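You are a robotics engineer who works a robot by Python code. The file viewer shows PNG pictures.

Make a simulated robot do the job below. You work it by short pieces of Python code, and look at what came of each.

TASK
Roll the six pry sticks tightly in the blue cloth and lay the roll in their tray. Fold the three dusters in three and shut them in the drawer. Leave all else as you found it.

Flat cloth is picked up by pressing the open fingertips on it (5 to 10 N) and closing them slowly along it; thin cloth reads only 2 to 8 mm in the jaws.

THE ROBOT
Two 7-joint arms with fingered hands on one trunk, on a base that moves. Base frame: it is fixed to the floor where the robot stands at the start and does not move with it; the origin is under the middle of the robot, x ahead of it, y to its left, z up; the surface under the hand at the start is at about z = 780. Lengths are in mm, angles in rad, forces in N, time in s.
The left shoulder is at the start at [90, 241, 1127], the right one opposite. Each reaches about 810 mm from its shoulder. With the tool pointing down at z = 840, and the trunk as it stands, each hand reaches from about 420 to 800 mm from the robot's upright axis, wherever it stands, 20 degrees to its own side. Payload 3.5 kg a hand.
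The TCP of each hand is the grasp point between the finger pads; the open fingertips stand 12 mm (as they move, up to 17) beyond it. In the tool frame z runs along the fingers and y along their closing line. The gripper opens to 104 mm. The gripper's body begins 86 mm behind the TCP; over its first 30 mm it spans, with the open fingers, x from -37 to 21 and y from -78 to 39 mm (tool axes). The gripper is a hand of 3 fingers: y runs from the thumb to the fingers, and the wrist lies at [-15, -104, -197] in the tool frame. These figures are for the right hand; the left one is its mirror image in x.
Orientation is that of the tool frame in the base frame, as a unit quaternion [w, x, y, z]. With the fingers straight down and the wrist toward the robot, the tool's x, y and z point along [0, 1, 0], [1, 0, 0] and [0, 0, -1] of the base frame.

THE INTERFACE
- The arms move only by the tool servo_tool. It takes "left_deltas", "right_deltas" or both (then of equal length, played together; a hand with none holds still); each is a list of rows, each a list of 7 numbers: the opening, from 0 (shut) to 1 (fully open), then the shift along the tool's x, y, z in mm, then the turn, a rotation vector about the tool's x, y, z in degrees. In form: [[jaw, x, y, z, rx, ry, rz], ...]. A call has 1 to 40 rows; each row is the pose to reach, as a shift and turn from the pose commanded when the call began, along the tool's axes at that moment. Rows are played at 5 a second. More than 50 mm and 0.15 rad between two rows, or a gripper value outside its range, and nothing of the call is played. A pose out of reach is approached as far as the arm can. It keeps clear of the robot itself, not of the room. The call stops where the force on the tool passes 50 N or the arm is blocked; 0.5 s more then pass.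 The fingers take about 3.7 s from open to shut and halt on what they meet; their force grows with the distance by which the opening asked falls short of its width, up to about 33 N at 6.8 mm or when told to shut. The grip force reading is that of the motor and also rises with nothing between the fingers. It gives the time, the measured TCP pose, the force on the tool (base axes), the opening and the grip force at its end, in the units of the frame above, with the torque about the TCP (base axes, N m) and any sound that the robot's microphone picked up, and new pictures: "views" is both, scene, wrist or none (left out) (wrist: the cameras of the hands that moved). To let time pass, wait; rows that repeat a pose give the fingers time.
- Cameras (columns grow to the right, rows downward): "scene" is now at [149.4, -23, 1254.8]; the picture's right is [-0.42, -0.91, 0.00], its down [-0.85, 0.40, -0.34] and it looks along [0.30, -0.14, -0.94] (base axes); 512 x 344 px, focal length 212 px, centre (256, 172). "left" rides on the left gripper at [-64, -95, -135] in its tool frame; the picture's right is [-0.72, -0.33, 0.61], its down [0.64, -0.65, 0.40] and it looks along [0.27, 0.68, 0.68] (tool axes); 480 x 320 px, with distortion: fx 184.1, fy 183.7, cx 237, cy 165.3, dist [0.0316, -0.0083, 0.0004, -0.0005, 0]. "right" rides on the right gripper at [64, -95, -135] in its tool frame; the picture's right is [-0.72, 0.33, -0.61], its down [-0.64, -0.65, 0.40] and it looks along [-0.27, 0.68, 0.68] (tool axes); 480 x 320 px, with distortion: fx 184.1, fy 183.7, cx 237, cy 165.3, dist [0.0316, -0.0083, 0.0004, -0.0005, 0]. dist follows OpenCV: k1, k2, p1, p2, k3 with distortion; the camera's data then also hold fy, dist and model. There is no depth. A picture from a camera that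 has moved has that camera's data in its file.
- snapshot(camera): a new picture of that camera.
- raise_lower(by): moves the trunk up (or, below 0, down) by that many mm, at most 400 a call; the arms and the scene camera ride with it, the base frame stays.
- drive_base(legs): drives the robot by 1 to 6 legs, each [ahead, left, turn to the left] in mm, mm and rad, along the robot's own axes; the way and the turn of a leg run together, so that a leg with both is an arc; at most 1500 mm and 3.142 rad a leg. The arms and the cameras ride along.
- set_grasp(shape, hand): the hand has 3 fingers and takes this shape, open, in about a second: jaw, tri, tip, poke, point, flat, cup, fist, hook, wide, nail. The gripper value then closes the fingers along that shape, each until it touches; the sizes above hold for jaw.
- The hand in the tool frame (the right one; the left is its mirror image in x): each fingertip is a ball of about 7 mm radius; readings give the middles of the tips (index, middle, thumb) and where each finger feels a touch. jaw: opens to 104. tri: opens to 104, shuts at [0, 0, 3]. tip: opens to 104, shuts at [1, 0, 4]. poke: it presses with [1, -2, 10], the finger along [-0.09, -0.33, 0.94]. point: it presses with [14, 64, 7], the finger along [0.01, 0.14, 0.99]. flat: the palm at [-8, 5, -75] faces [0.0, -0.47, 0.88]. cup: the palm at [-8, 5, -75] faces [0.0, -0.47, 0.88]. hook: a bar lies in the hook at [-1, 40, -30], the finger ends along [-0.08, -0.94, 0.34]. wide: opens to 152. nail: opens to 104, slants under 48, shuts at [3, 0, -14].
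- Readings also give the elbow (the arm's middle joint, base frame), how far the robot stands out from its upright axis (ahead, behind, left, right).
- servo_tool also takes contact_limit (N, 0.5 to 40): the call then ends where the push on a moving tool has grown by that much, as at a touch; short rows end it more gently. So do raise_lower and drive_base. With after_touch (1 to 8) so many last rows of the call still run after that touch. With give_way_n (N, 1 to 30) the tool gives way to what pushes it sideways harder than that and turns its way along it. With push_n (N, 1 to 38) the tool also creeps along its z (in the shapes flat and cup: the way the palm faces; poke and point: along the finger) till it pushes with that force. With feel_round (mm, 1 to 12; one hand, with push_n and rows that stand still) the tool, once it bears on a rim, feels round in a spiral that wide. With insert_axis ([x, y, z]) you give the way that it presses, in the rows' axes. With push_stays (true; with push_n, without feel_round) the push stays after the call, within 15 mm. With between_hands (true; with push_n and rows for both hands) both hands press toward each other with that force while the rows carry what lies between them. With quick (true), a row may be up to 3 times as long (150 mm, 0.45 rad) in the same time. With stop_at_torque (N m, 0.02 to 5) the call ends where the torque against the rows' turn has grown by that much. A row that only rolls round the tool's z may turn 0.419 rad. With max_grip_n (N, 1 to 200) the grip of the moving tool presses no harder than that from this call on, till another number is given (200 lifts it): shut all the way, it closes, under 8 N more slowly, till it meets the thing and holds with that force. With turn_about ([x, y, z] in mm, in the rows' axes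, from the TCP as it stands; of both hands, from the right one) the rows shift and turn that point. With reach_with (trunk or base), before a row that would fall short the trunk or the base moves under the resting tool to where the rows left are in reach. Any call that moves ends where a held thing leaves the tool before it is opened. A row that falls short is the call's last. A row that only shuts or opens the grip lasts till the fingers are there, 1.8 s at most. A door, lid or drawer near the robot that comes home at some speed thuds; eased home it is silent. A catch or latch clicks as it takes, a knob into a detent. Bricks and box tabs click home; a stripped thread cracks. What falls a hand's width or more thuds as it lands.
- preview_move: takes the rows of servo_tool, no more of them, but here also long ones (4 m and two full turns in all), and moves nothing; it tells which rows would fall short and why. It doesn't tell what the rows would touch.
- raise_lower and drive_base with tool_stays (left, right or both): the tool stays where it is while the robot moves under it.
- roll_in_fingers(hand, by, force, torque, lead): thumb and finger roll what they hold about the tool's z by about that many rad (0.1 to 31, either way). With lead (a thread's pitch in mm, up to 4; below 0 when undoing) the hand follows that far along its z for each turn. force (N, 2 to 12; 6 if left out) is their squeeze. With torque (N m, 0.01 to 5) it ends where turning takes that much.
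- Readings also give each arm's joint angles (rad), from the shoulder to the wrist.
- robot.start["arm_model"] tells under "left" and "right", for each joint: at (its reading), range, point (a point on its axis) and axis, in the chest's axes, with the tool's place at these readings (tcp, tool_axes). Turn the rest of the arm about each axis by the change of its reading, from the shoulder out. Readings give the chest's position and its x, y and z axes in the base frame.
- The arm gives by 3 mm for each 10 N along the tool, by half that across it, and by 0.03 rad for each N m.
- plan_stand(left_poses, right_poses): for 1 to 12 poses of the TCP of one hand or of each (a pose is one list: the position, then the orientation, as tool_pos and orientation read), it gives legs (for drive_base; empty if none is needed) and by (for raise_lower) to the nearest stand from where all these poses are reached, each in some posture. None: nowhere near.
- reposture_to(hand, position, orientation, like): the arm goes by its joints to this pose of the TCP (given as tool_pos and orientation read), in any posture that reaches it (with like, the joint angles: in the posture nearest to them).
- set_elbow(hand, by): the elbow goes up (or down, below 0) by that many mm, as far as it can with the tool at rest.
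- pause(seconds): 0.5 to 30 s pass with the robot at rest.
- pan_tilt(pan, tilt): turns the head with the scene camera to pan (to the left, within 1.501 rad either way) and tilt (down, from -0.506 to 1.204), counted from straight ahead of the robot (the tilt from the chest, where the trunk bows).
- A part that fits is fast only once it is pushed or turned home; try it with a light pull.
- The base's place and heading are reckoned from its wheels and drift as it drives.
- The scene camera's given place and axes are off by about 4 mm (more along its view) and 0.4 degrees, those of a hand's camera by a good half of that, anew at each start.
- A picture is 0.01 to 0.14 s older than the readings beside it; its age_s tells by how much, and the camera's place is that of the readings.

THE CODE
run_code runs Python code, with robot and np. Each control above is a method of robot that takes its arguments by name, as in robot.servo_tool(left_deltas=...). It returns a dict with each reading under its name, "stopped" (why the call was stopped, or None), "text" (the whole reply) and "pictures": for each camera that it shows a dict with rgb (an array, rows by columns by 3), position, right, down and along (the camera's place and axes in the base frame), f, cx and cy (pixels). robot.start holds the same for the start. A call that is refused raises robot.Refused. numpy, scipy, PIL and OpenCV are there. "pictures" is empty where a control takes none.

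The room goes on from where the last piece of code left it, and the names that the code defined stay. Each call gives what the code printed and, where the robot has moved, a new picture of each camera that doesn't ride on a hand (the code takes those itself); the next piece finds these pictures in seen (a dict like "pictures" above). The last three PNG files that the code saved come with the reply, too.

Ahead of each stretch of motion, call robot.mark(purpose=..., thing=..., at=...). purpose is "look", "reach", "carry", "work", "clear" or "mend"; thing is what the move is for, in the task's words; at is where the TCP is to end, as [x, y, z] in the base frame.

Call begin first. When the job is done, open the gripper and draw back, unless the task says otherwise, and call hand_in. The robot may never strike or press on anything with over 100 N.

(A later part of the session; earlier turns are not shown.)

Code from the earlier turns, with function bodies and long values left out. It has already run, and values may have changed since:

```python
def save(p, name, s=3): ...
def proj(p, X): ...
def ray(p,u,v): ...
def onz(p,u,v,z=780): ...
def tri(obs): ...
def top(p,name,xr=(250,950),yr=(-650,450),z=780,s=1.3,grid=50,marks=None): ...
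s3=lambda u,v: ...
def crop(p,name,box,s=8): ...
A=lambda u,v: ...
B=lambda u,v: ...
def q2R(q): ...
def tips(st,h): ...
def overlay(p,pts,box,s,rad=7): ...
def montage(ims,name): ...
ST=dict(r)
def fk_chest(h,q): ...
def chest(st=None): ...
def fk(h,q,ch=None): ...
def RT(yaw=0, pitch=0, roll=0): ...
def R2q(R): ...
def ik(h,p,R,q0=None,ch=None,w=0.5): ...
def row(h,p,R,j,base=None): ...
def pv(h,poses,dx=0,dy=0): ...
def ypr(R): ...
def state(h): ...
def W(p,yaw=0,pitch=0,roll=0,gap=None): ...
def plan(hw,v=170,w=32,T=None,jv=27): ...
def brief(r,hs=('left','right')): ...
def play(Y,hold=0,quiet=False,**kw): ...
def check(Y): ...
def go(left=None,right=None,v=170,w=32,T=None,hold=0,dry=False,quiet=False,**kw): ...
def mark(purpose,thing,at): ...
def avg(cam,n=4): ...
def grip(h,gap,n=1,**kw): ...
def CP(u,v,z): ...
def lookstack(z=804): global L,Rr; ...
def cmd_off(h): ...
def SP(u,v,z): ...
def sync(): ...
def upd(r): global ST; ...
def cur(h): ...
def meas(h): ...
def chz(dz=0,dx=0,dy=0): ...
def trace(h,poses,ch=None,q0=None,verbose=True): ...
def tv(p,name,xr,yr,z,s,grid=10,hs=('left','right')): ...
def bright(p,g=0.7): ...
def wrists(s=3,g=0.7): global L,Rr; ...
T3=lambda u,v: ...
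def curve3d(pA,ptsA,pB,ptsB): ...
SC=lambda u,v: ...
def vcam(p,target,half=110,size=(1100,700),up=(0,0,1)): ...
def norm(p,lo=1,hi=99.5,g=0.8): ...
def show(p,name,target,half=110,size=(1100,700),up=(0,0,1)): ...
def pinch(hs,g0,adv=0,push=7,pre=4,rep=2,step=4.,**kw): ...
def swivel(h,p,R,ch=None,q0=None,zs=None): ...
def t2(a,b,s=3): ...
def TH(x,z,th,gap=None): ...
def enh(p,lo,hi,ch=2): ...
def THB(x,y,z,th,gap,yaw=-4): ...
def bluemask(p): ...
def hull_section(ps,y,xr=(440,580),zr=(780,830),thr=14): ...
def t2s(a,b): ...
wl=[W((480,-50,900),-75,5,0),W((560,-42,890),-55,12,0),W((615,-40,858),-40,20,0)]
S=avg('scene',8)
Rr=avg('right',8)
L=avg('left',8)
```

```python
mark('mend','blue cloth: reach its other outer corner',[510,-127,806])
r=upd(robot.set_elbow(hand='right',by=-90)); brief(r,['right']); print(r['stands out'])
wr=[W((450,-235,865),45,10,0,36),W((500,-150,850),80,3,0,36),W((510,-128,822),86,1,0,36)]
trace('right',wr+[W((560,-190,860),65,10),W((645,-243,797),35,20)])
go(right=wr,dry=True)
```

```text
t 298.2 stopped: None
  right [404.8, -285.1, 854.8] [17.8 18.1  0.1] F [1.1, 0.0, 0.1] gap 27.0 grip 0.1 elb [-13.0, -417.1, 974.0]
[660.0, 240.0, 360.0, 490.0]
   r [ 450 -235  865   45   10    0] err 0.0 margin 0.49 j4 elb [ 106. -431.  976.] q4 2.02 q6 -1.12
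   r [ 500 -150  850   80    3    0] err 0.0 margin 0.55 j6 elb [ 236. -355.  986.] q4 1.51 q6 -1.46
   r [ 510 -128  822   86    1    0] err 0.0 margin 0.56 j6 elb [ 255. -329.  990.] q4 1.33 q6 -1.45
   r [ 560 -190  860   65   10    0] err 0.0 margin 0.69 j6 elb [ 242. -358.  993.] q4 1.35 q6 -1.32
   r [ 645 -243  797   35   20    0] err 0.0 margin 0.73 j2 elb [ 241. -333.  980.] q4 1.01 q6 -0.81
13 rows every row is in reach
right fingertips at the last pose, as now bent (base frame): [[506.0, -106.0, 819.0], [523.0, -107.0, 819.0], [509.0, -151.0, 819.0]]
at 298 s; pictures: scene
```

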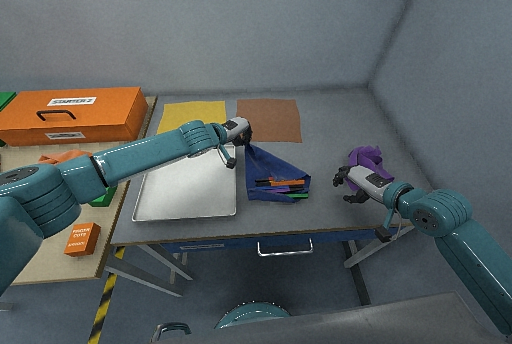

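```python
r=go(right=wr[:2]+[W((510,-129,818),86,1,0,36)],w=40); print(r['stands out'])
print(tips(ST,'right').round(1))
wrists(); save(bright(L),'a.png',3); save(bright(Rr),'b.png',3); tv(bright(Rr),'tr.png',(460,570),(-230,-60),797,6)
```

```text
t 300.9 stopped: None
  right [510.1, -129.9, 819.0] [85.9  1.1  0.2] F [0.4, -0.4, 0.1] gap 33.0 grip 0.1 elb [261.0, -350.0, 1005.0]
  + right joints allow a turn about the tool's z of [2.967, -1.047]
[660.0, 240.0, 360.0, 430.0]
[[ 506.2 -104.3  815. ]
 [ 522.2 -106.   815.4]
 [ 508.2 -154.5  815.5]]
at 301 s; pictures: scene, a.png, b.png, tr.png
```

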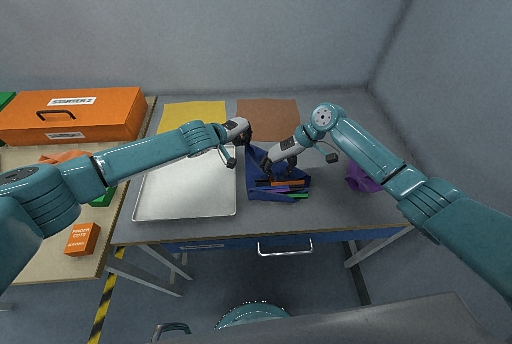

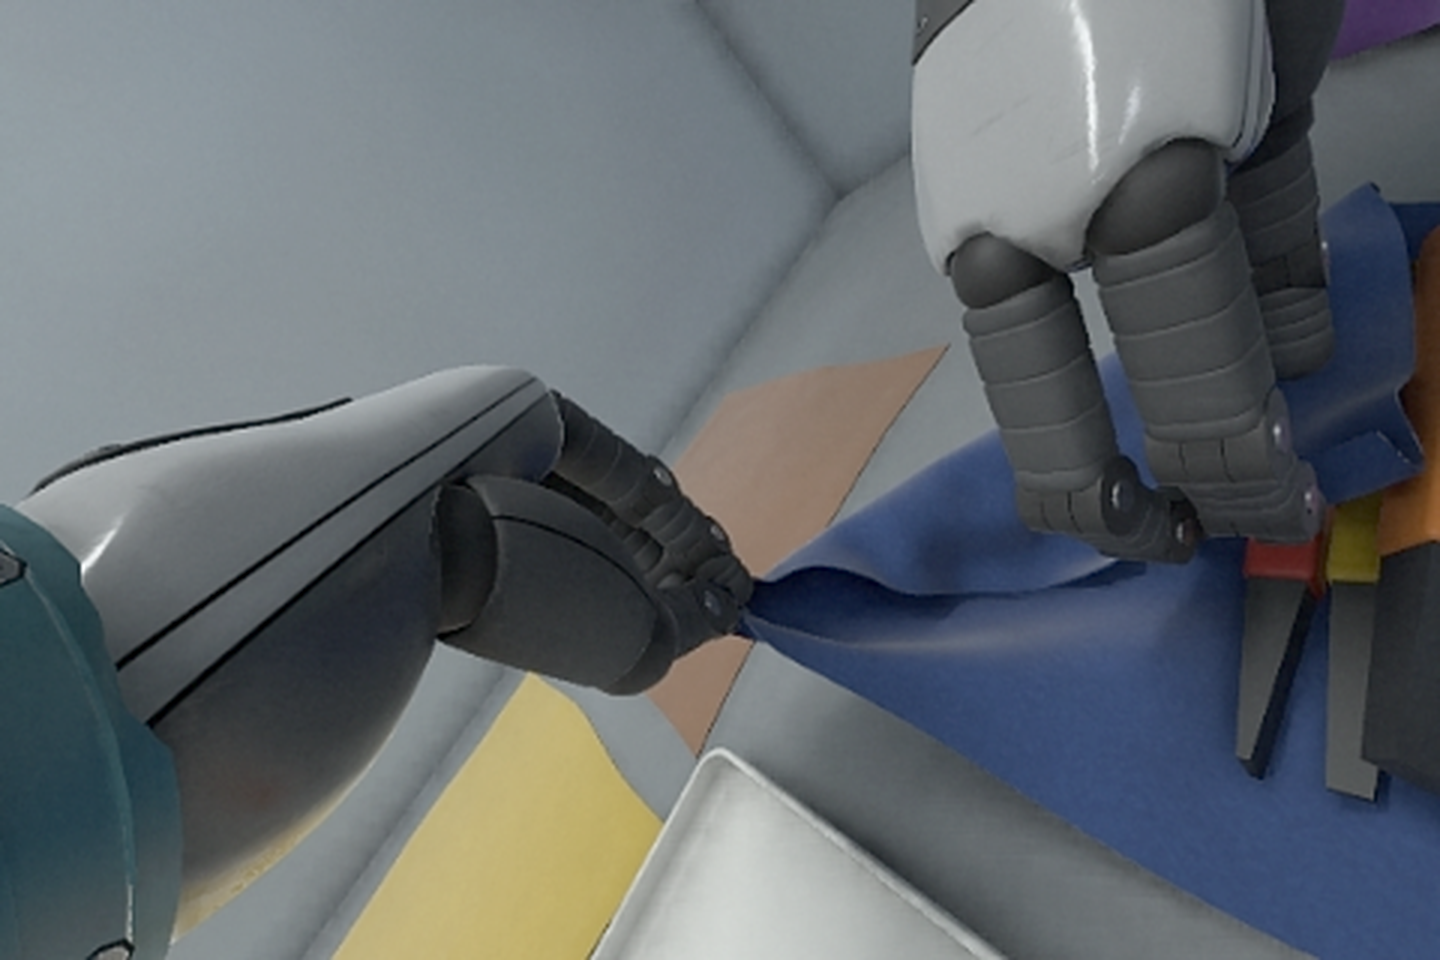

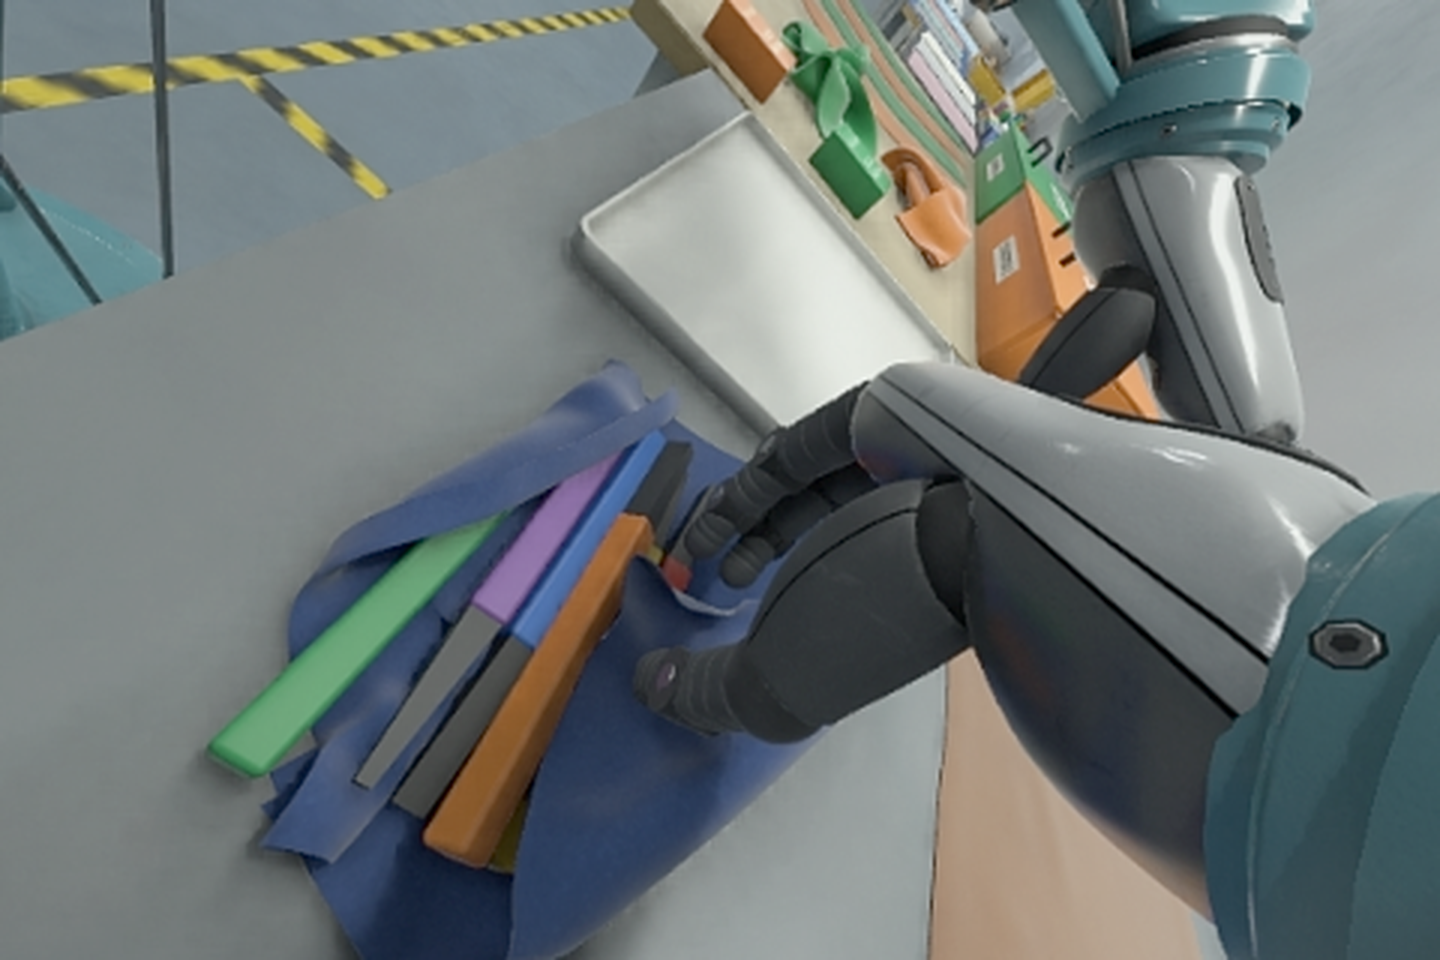

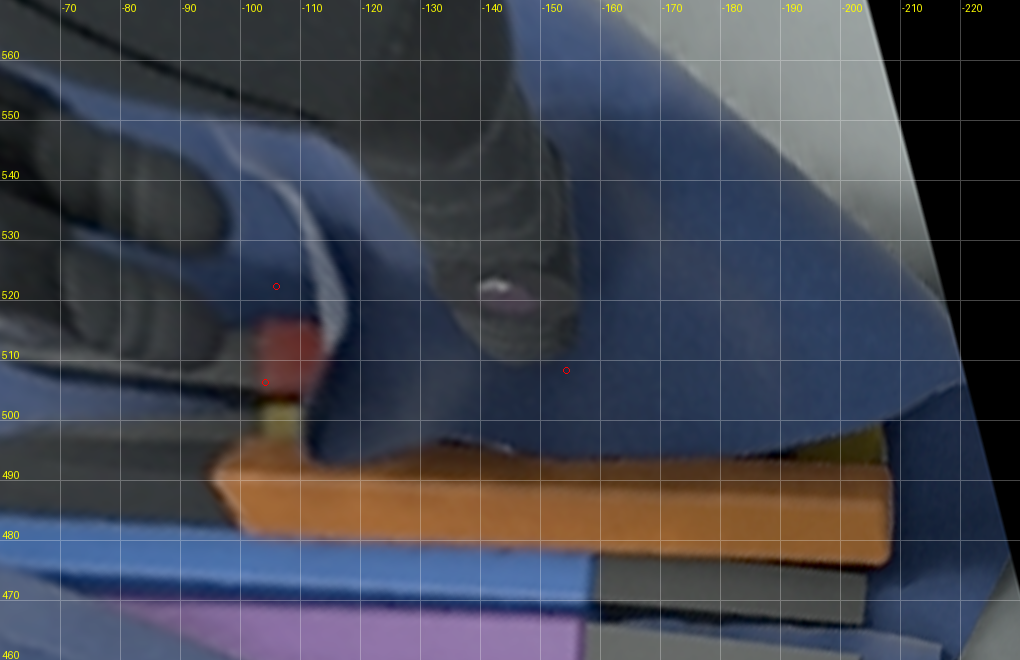

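```python
r=go(right=[W((510,-128,807.5),86,1,0,35)],T=[0.6],contact_limit=3.5)
r=go(right=[W((510,-126,807.5),86,1,0,0)],T=[1.4],hold=3)
r=go(right=[W((515,-132,825),84,2,0,0),W((535,-160,850),75,6,0,0)],T=[0.5,0.6])
wrists(); save(bright(L),'a.png',3); save(bright(Rr),'b.png',3)
```

```text
t 301.9 stopped: None
  right [510.1, -127.4, 807.4] [86.3  1.2 -0.3] F [-0.4, -0.1, -0.1] gap 33.0 grip 0.0 elb [260.0, -347.0, 1001.0]
  + right joints allow a turn about the tool's z of [2.793, -1.047]
t 305.3 stopped: None
  right [510.0, -126.3, 807.3] [85.8  0.6  0.3] F [0.1, 0.0, 0.9] gap 0.0 grip 33.0 elb [261.0, -345.0, 1002.0]
  + left_mean force [-0.59, 0.13, -0.31]
  + right_mean force [0.17, -0.15, 0.82]
  + right joints allow a turn about the tool's z of [2.793, -1.047]
t 307.0 stopped: None
  right [535.1, -159.9, 850.2] [74.9  6.4  0. ] F [0.7, -0.4, 0.3] gap 0.0 grip 3.1 elb [252.0, -371.0, 1008.0]
  + right joints allow a turn about the tool's z of [3.316, -1.222]
at 307 s; pictures: scene, a.png, b.png
```

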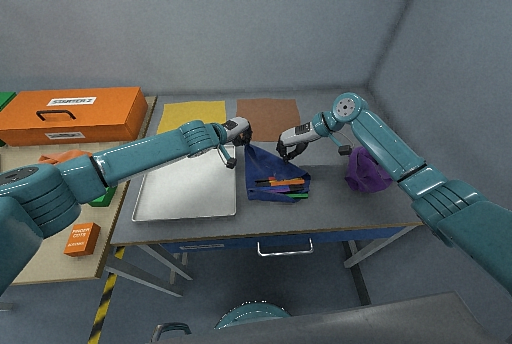

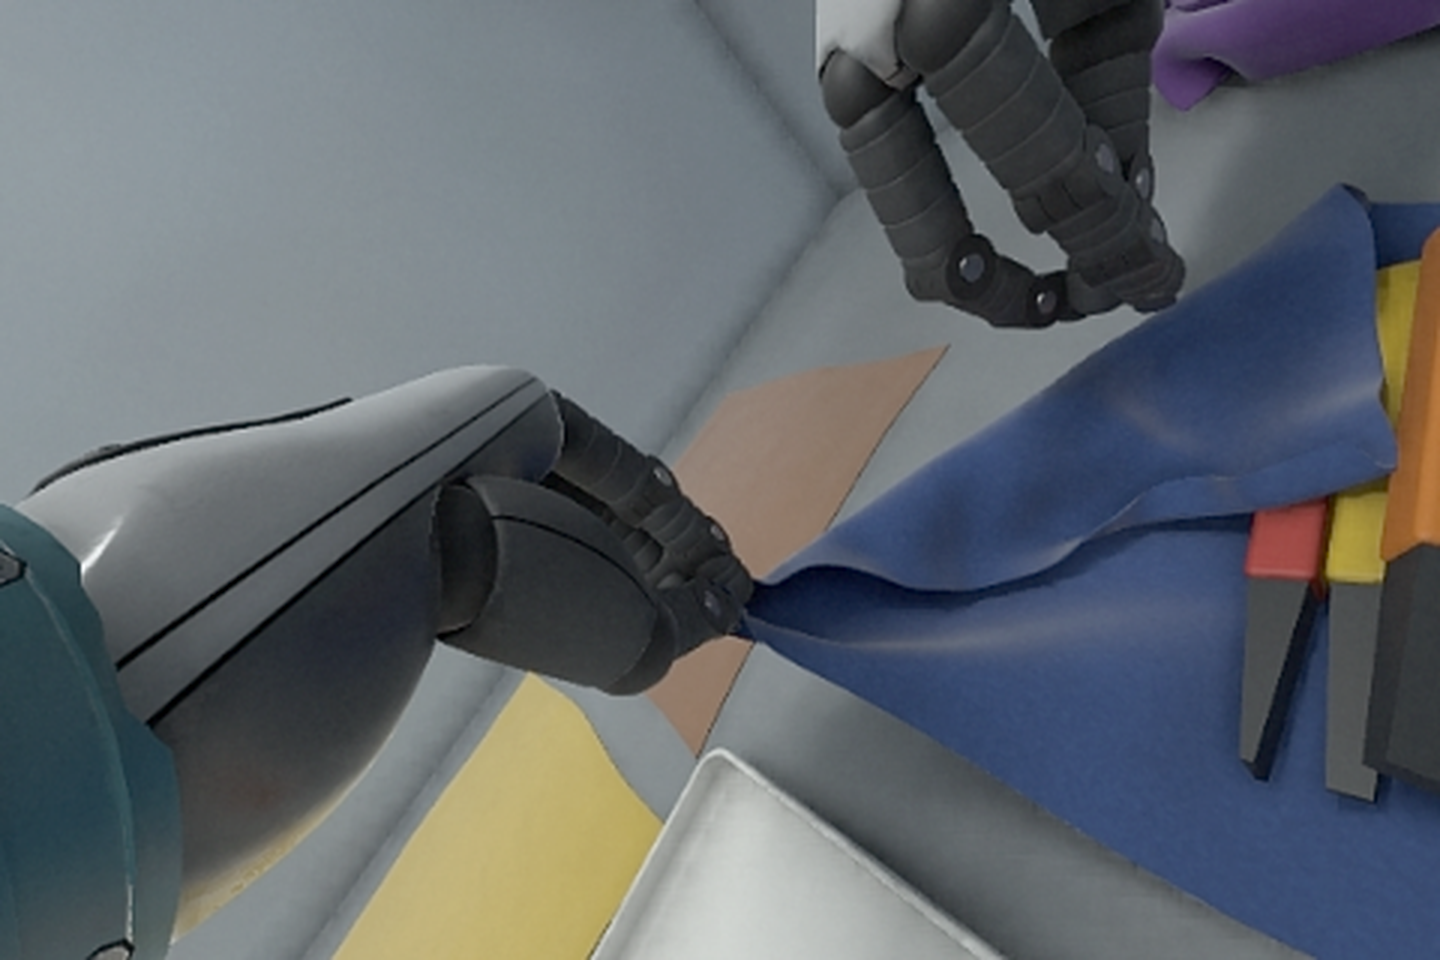

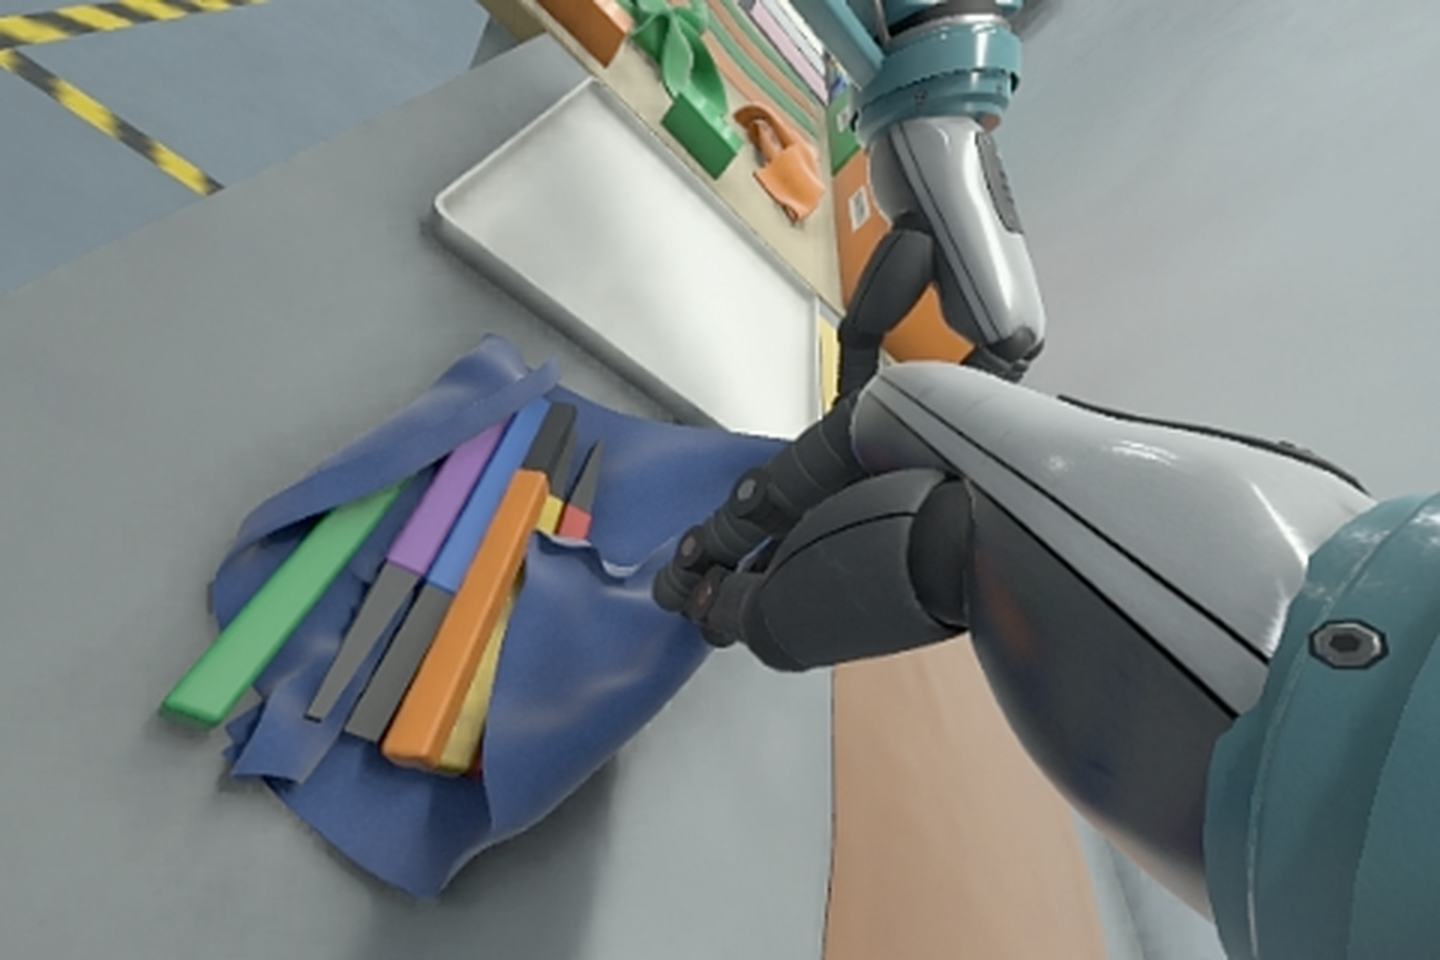

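```python
r=go(right=[W((518,-143,832),84,1,0,34),W((513,-137,815),86,1,0,48),W((513,-137,808),86,1,0,48)],T=[1.2,0.7,0.5],contact_limit=4)
r=pinch(['right'],48,adv=14,rep=1,step=3.6,push=4.5,pre=2)
r=go(right=[W((517,-130,824),84,2,0,0)],T=[0.6])
wrists(); save(bright(L),'a.png',3); save(bright(Rr),'b.png',3)
```

```text
t 310.1 stopped: None
  right [512.8, -136.9, 807.8] [86.3  0.8  0. ] F [0.2, -0.2, -0.1] gap 47.1 grip 0.1 elb [261.0, -349.0, 1004.0]
  + right joints allow a turn about the tool's z of [3.84, -1.047]
t 316.4 stopped: None
  right [514.6, -122.7, 794.3] [86.2  0.9 -0.2] F [1.2, -1.4, 5.0] gap 0.0 grip 32.9 elb [263.0, -336.0, 1000.0]
  + left_mean force [-0.56, -0.08, -0.13]
  + right_mean force [-0.05, -0.85, 5.47]
  + right joints allow a turn about the tool's z of [2.618, -0.873]
t 317.4 stopped: None
  right [516.6, -130.4, 824.2] [83.8  1.8  0.1] F [0.7, 0.1, -0.5] gap 0.0 grip 33.0 elb [262.0, -349.0, 1005.0]
  + right joints allow a turn about the tool's z of [2.967, -1.047]
at 317 s; pictures: scene, a.png, b.png
```

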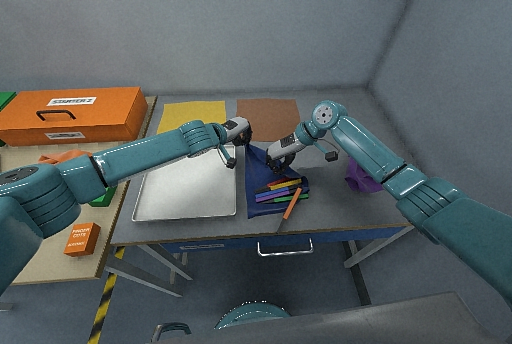

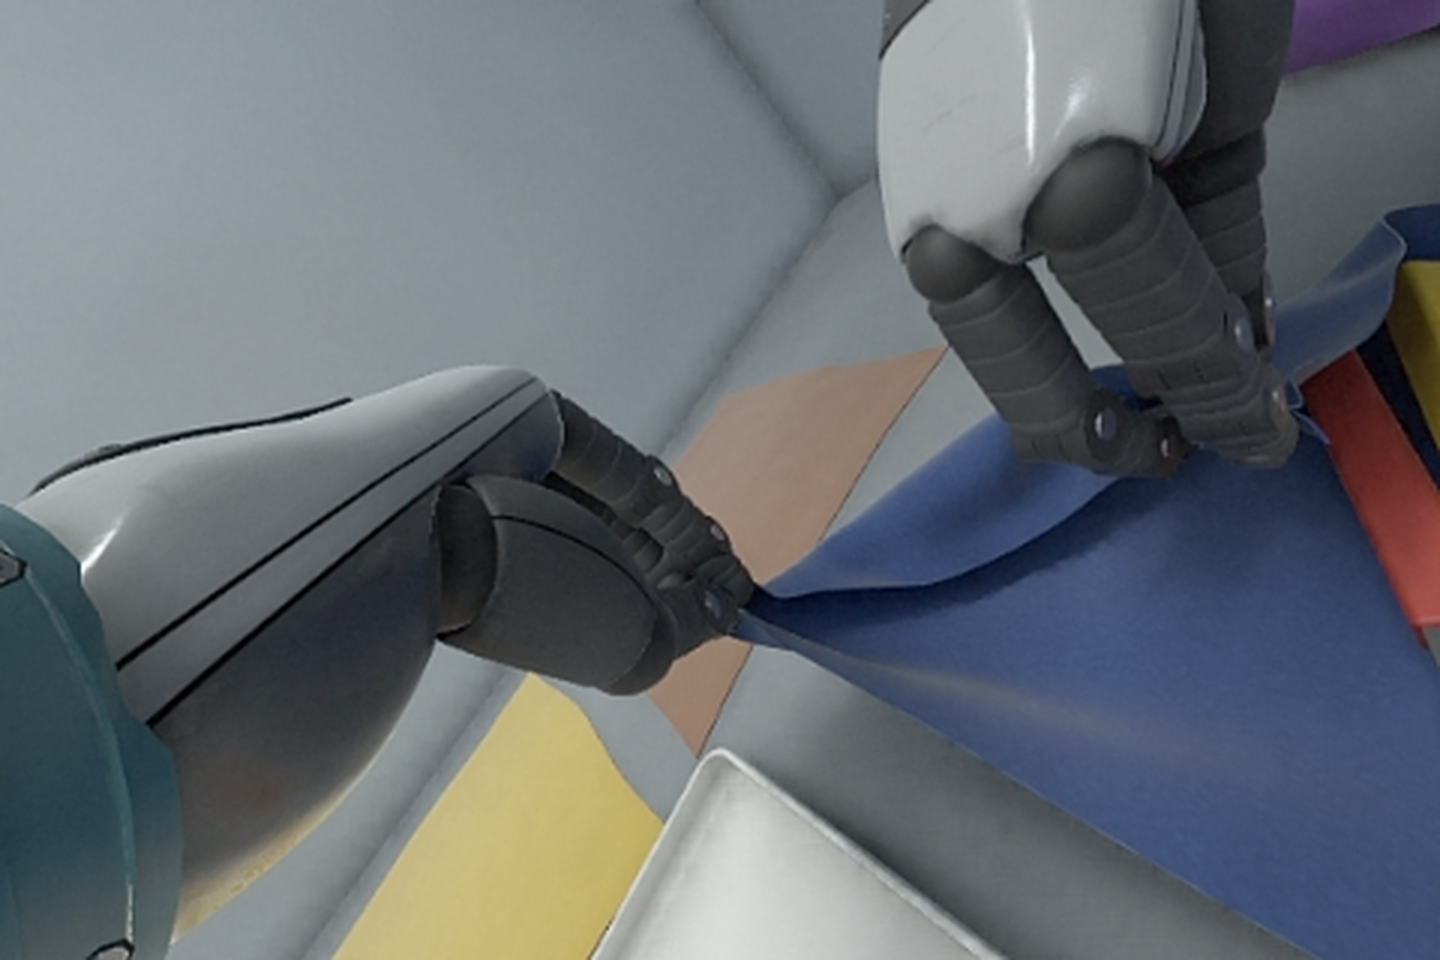

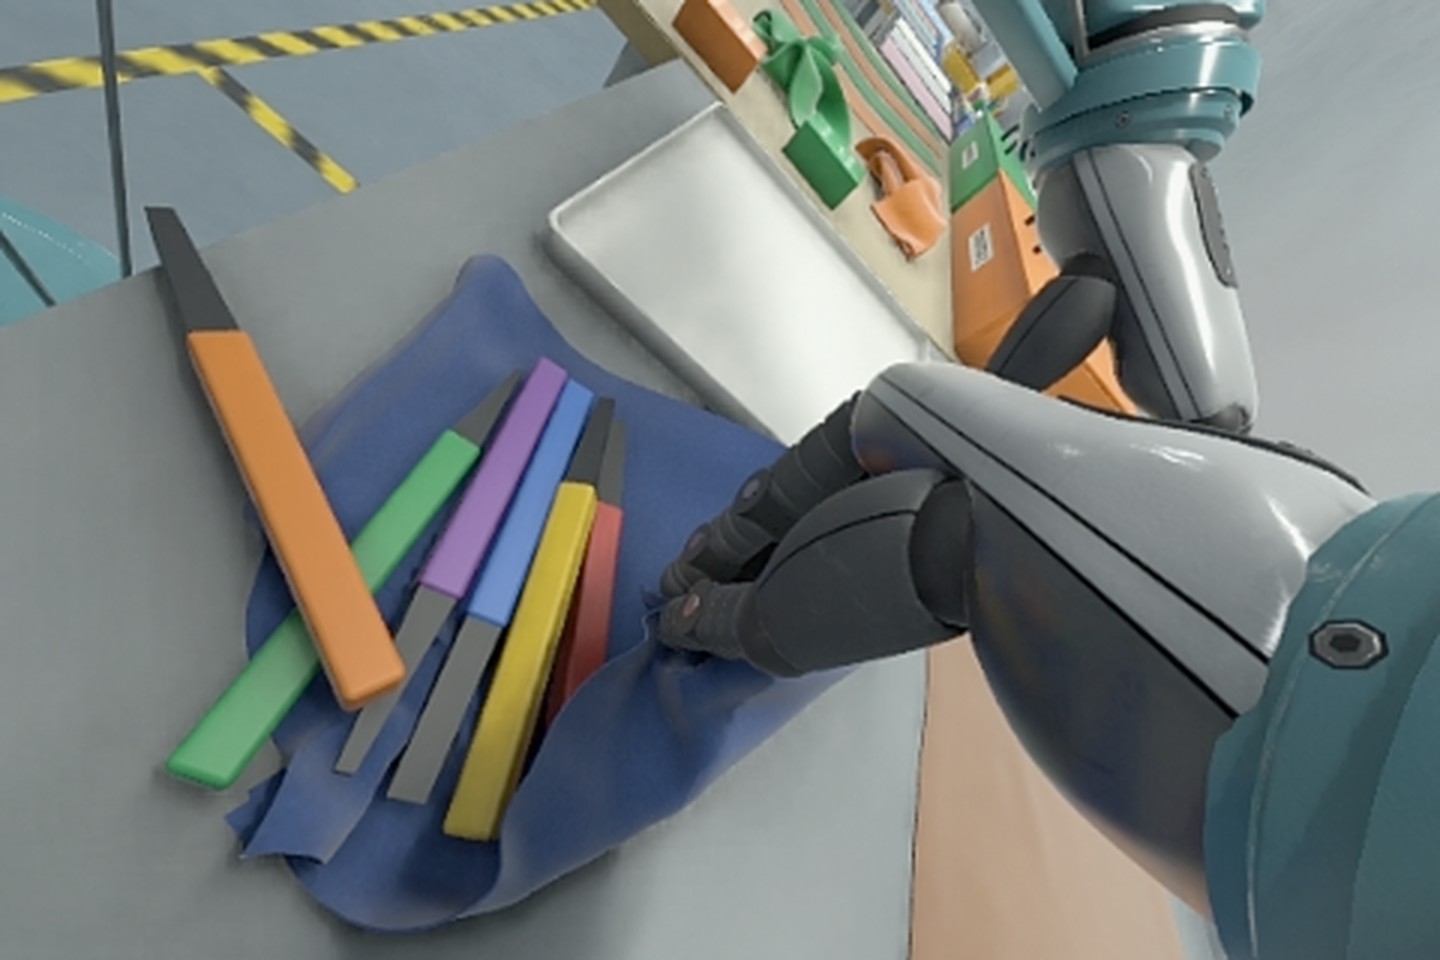

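```python
mark('mend','blue cloth: lay the outer flap out flat',[640,-240,800])
wl=[W((622,-41,852),-39,20,0),W((636,-42,835),-35,22,0),W((648,-44,815),-32,24,0)]
wr=[W((545,-165,850),75,6,0),W((600,-212,845),55,14,0),W((636,-238,815),38,20,0)]
r=go(left=wl,right=wr,v=80,w=28)
wrists(); S=avg('scene',6); save(bright(L),'a.png',3); save(bright(Rr),'b.png',3); top(bright(S),'ts.png',(320,680),(-300,20),788,2.8,20)
```

```text
t 320.4 stopped: None
  left [646.9, -47.5, 815.1] [-32.   23.8  -0.4] F [-0.9, -7.1, -0.1] gap 2.4 grip 33.0 elb [314.0, 244.0, 1035.0]
  right [636.0, -234.9, 815.1] [38.1 20.4  0.3] F [-0.1, 7.0, 1.5] gap 0.0 grip 33.1 elb [237.0, -360.0, 988.0]
  + left joints allow a turn about the tool's z of [0.698, -1.222]
  + right joints allow a turn about the tool's z of [2.618, -0.698]
at 320 s; pictures: scene, a.png, b.png, ts.png
```

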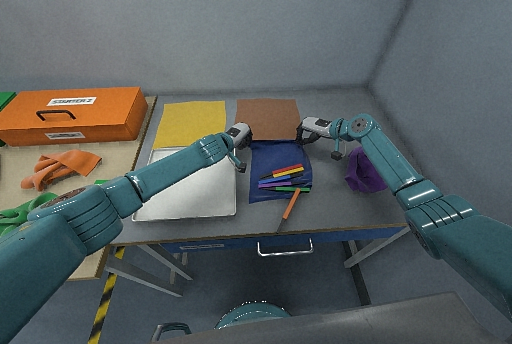

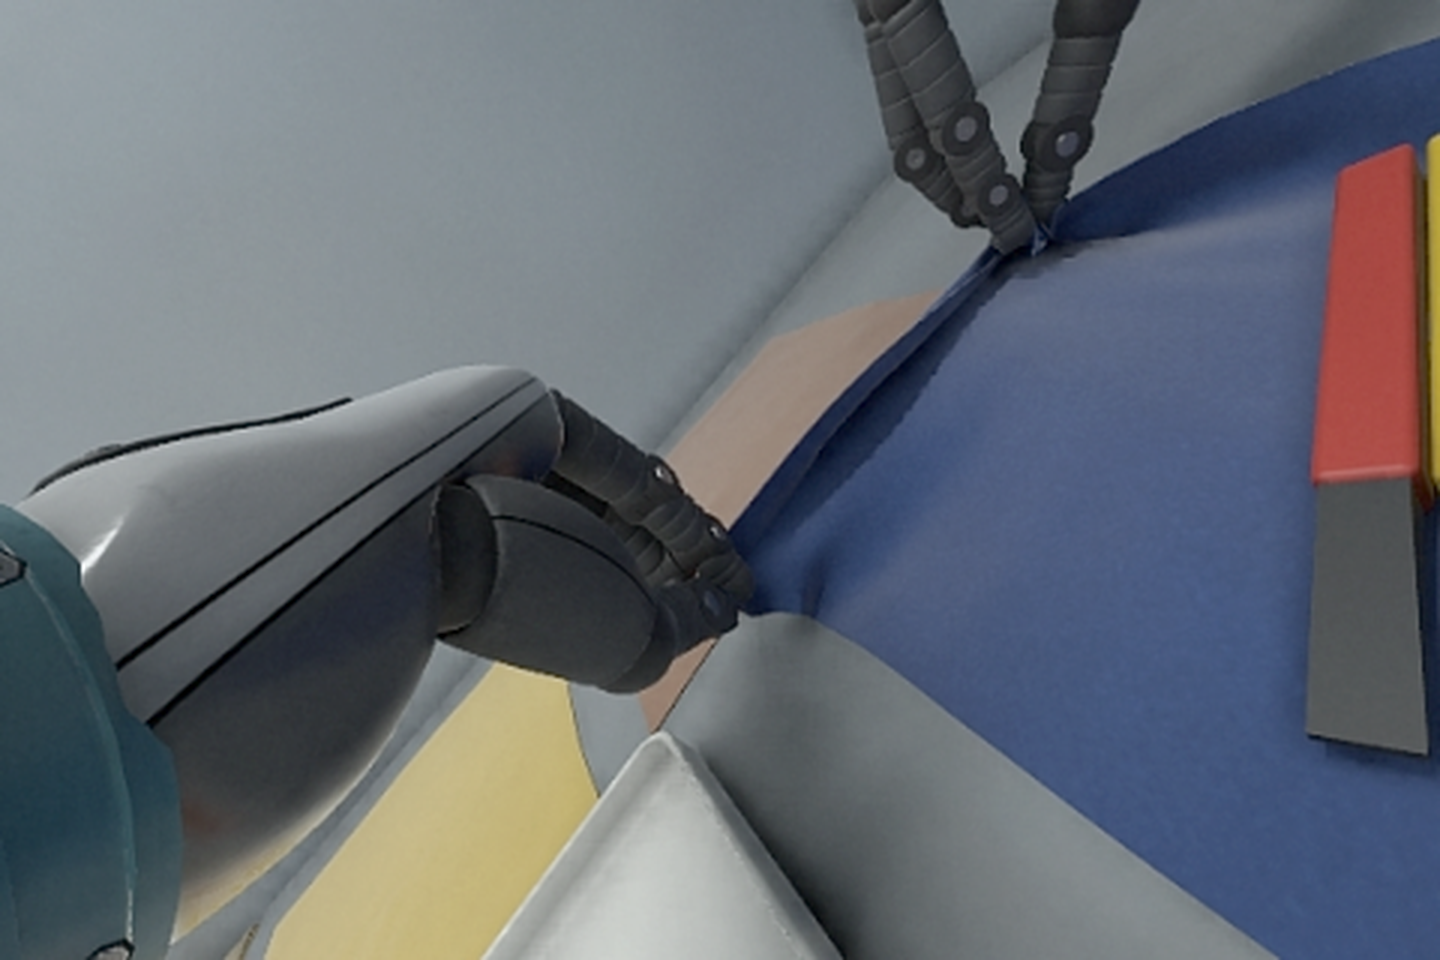

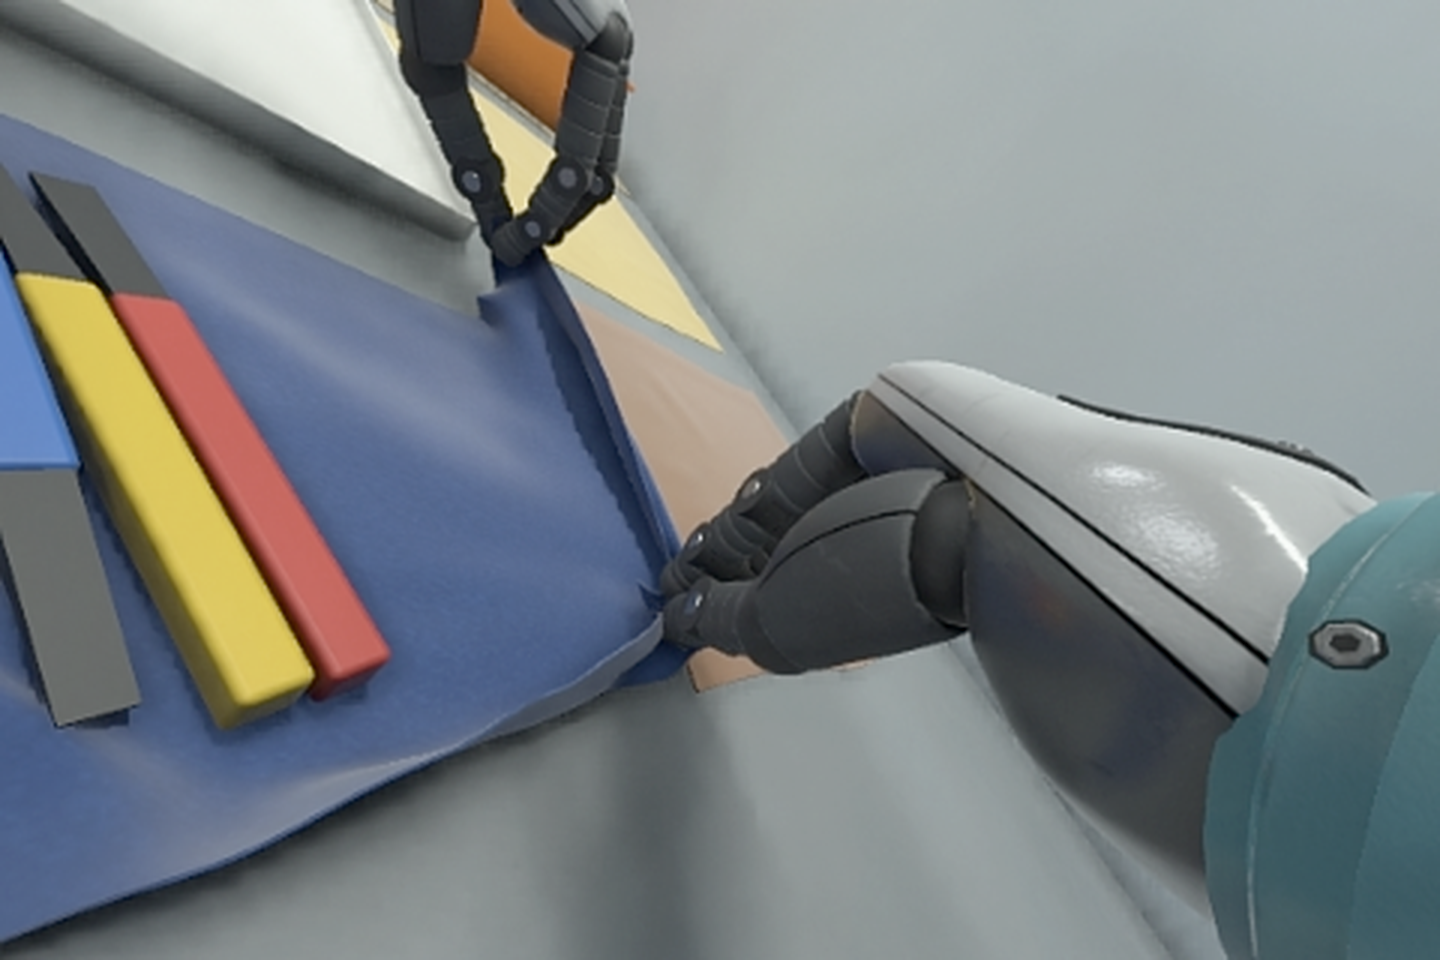

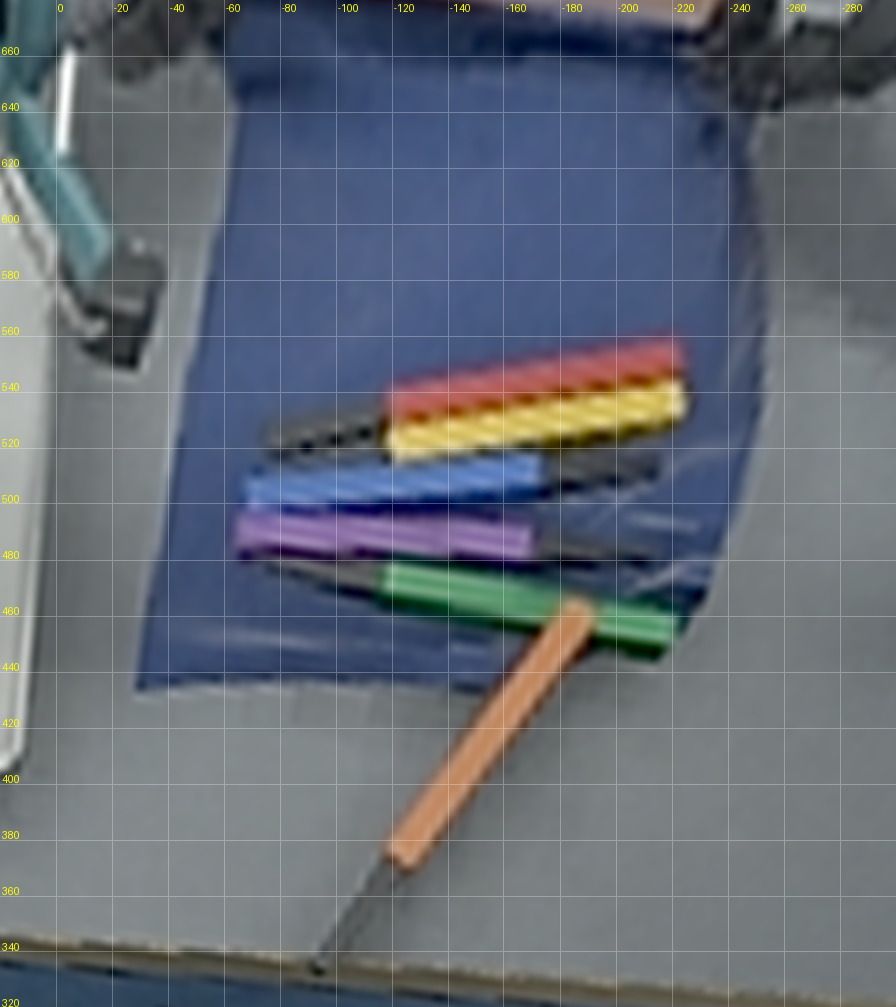

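```python
wl=[W((660,-50,805),-30,24,0,0),W((674,-52,798),-28,24,0,0),W((676,-50,798),-28,24,0,24),W((672,-42,822),-28,22,0,34),W((640,-20,870),-28,16,0,36)]
wr=[W((648,-234,805),36,21,0,0),W((660,-236,798),34,22,0,0),W((662,-238,798),34,22,0,24),W((655,-245,822),34,20,0,34),W((600,-265,872),34,14,0,36)]
r=go(left=wl,right=wr,T=[0.5,0.5,1.0,0.6,0.8])
wrists(); S=avg('scene',6); save(bright(L),'a.png',3); save(bright(Rr),'b.png',3); top(bright(S),'ts.png',(320,720),(-300,20),788,2.6,20)
```

```text
t 325.5 stopped: None
  left [639.4, -20.1, 869.4] [-27.5  15.9   0.1] F [-0.5, -0.1, 0.1] gap 34.2 grip 0.0 elb [339.0, 280.0, 1085.0]
  right [600.1, -264.5, 872.1] [33.8 13.4 -0.3] F [0.8, 0.0, 0.2] gap 34.5 grip 0.0 elb [212.0, -404.0, 1000.0]
  + left joints allow a turn about the tool's z of [0.349, -1.396]
  + right joints allow a turn about the tool's z of [2.967, -1.222]
at 325 s; pictures: scene, a.png, b.png, ts.png
```

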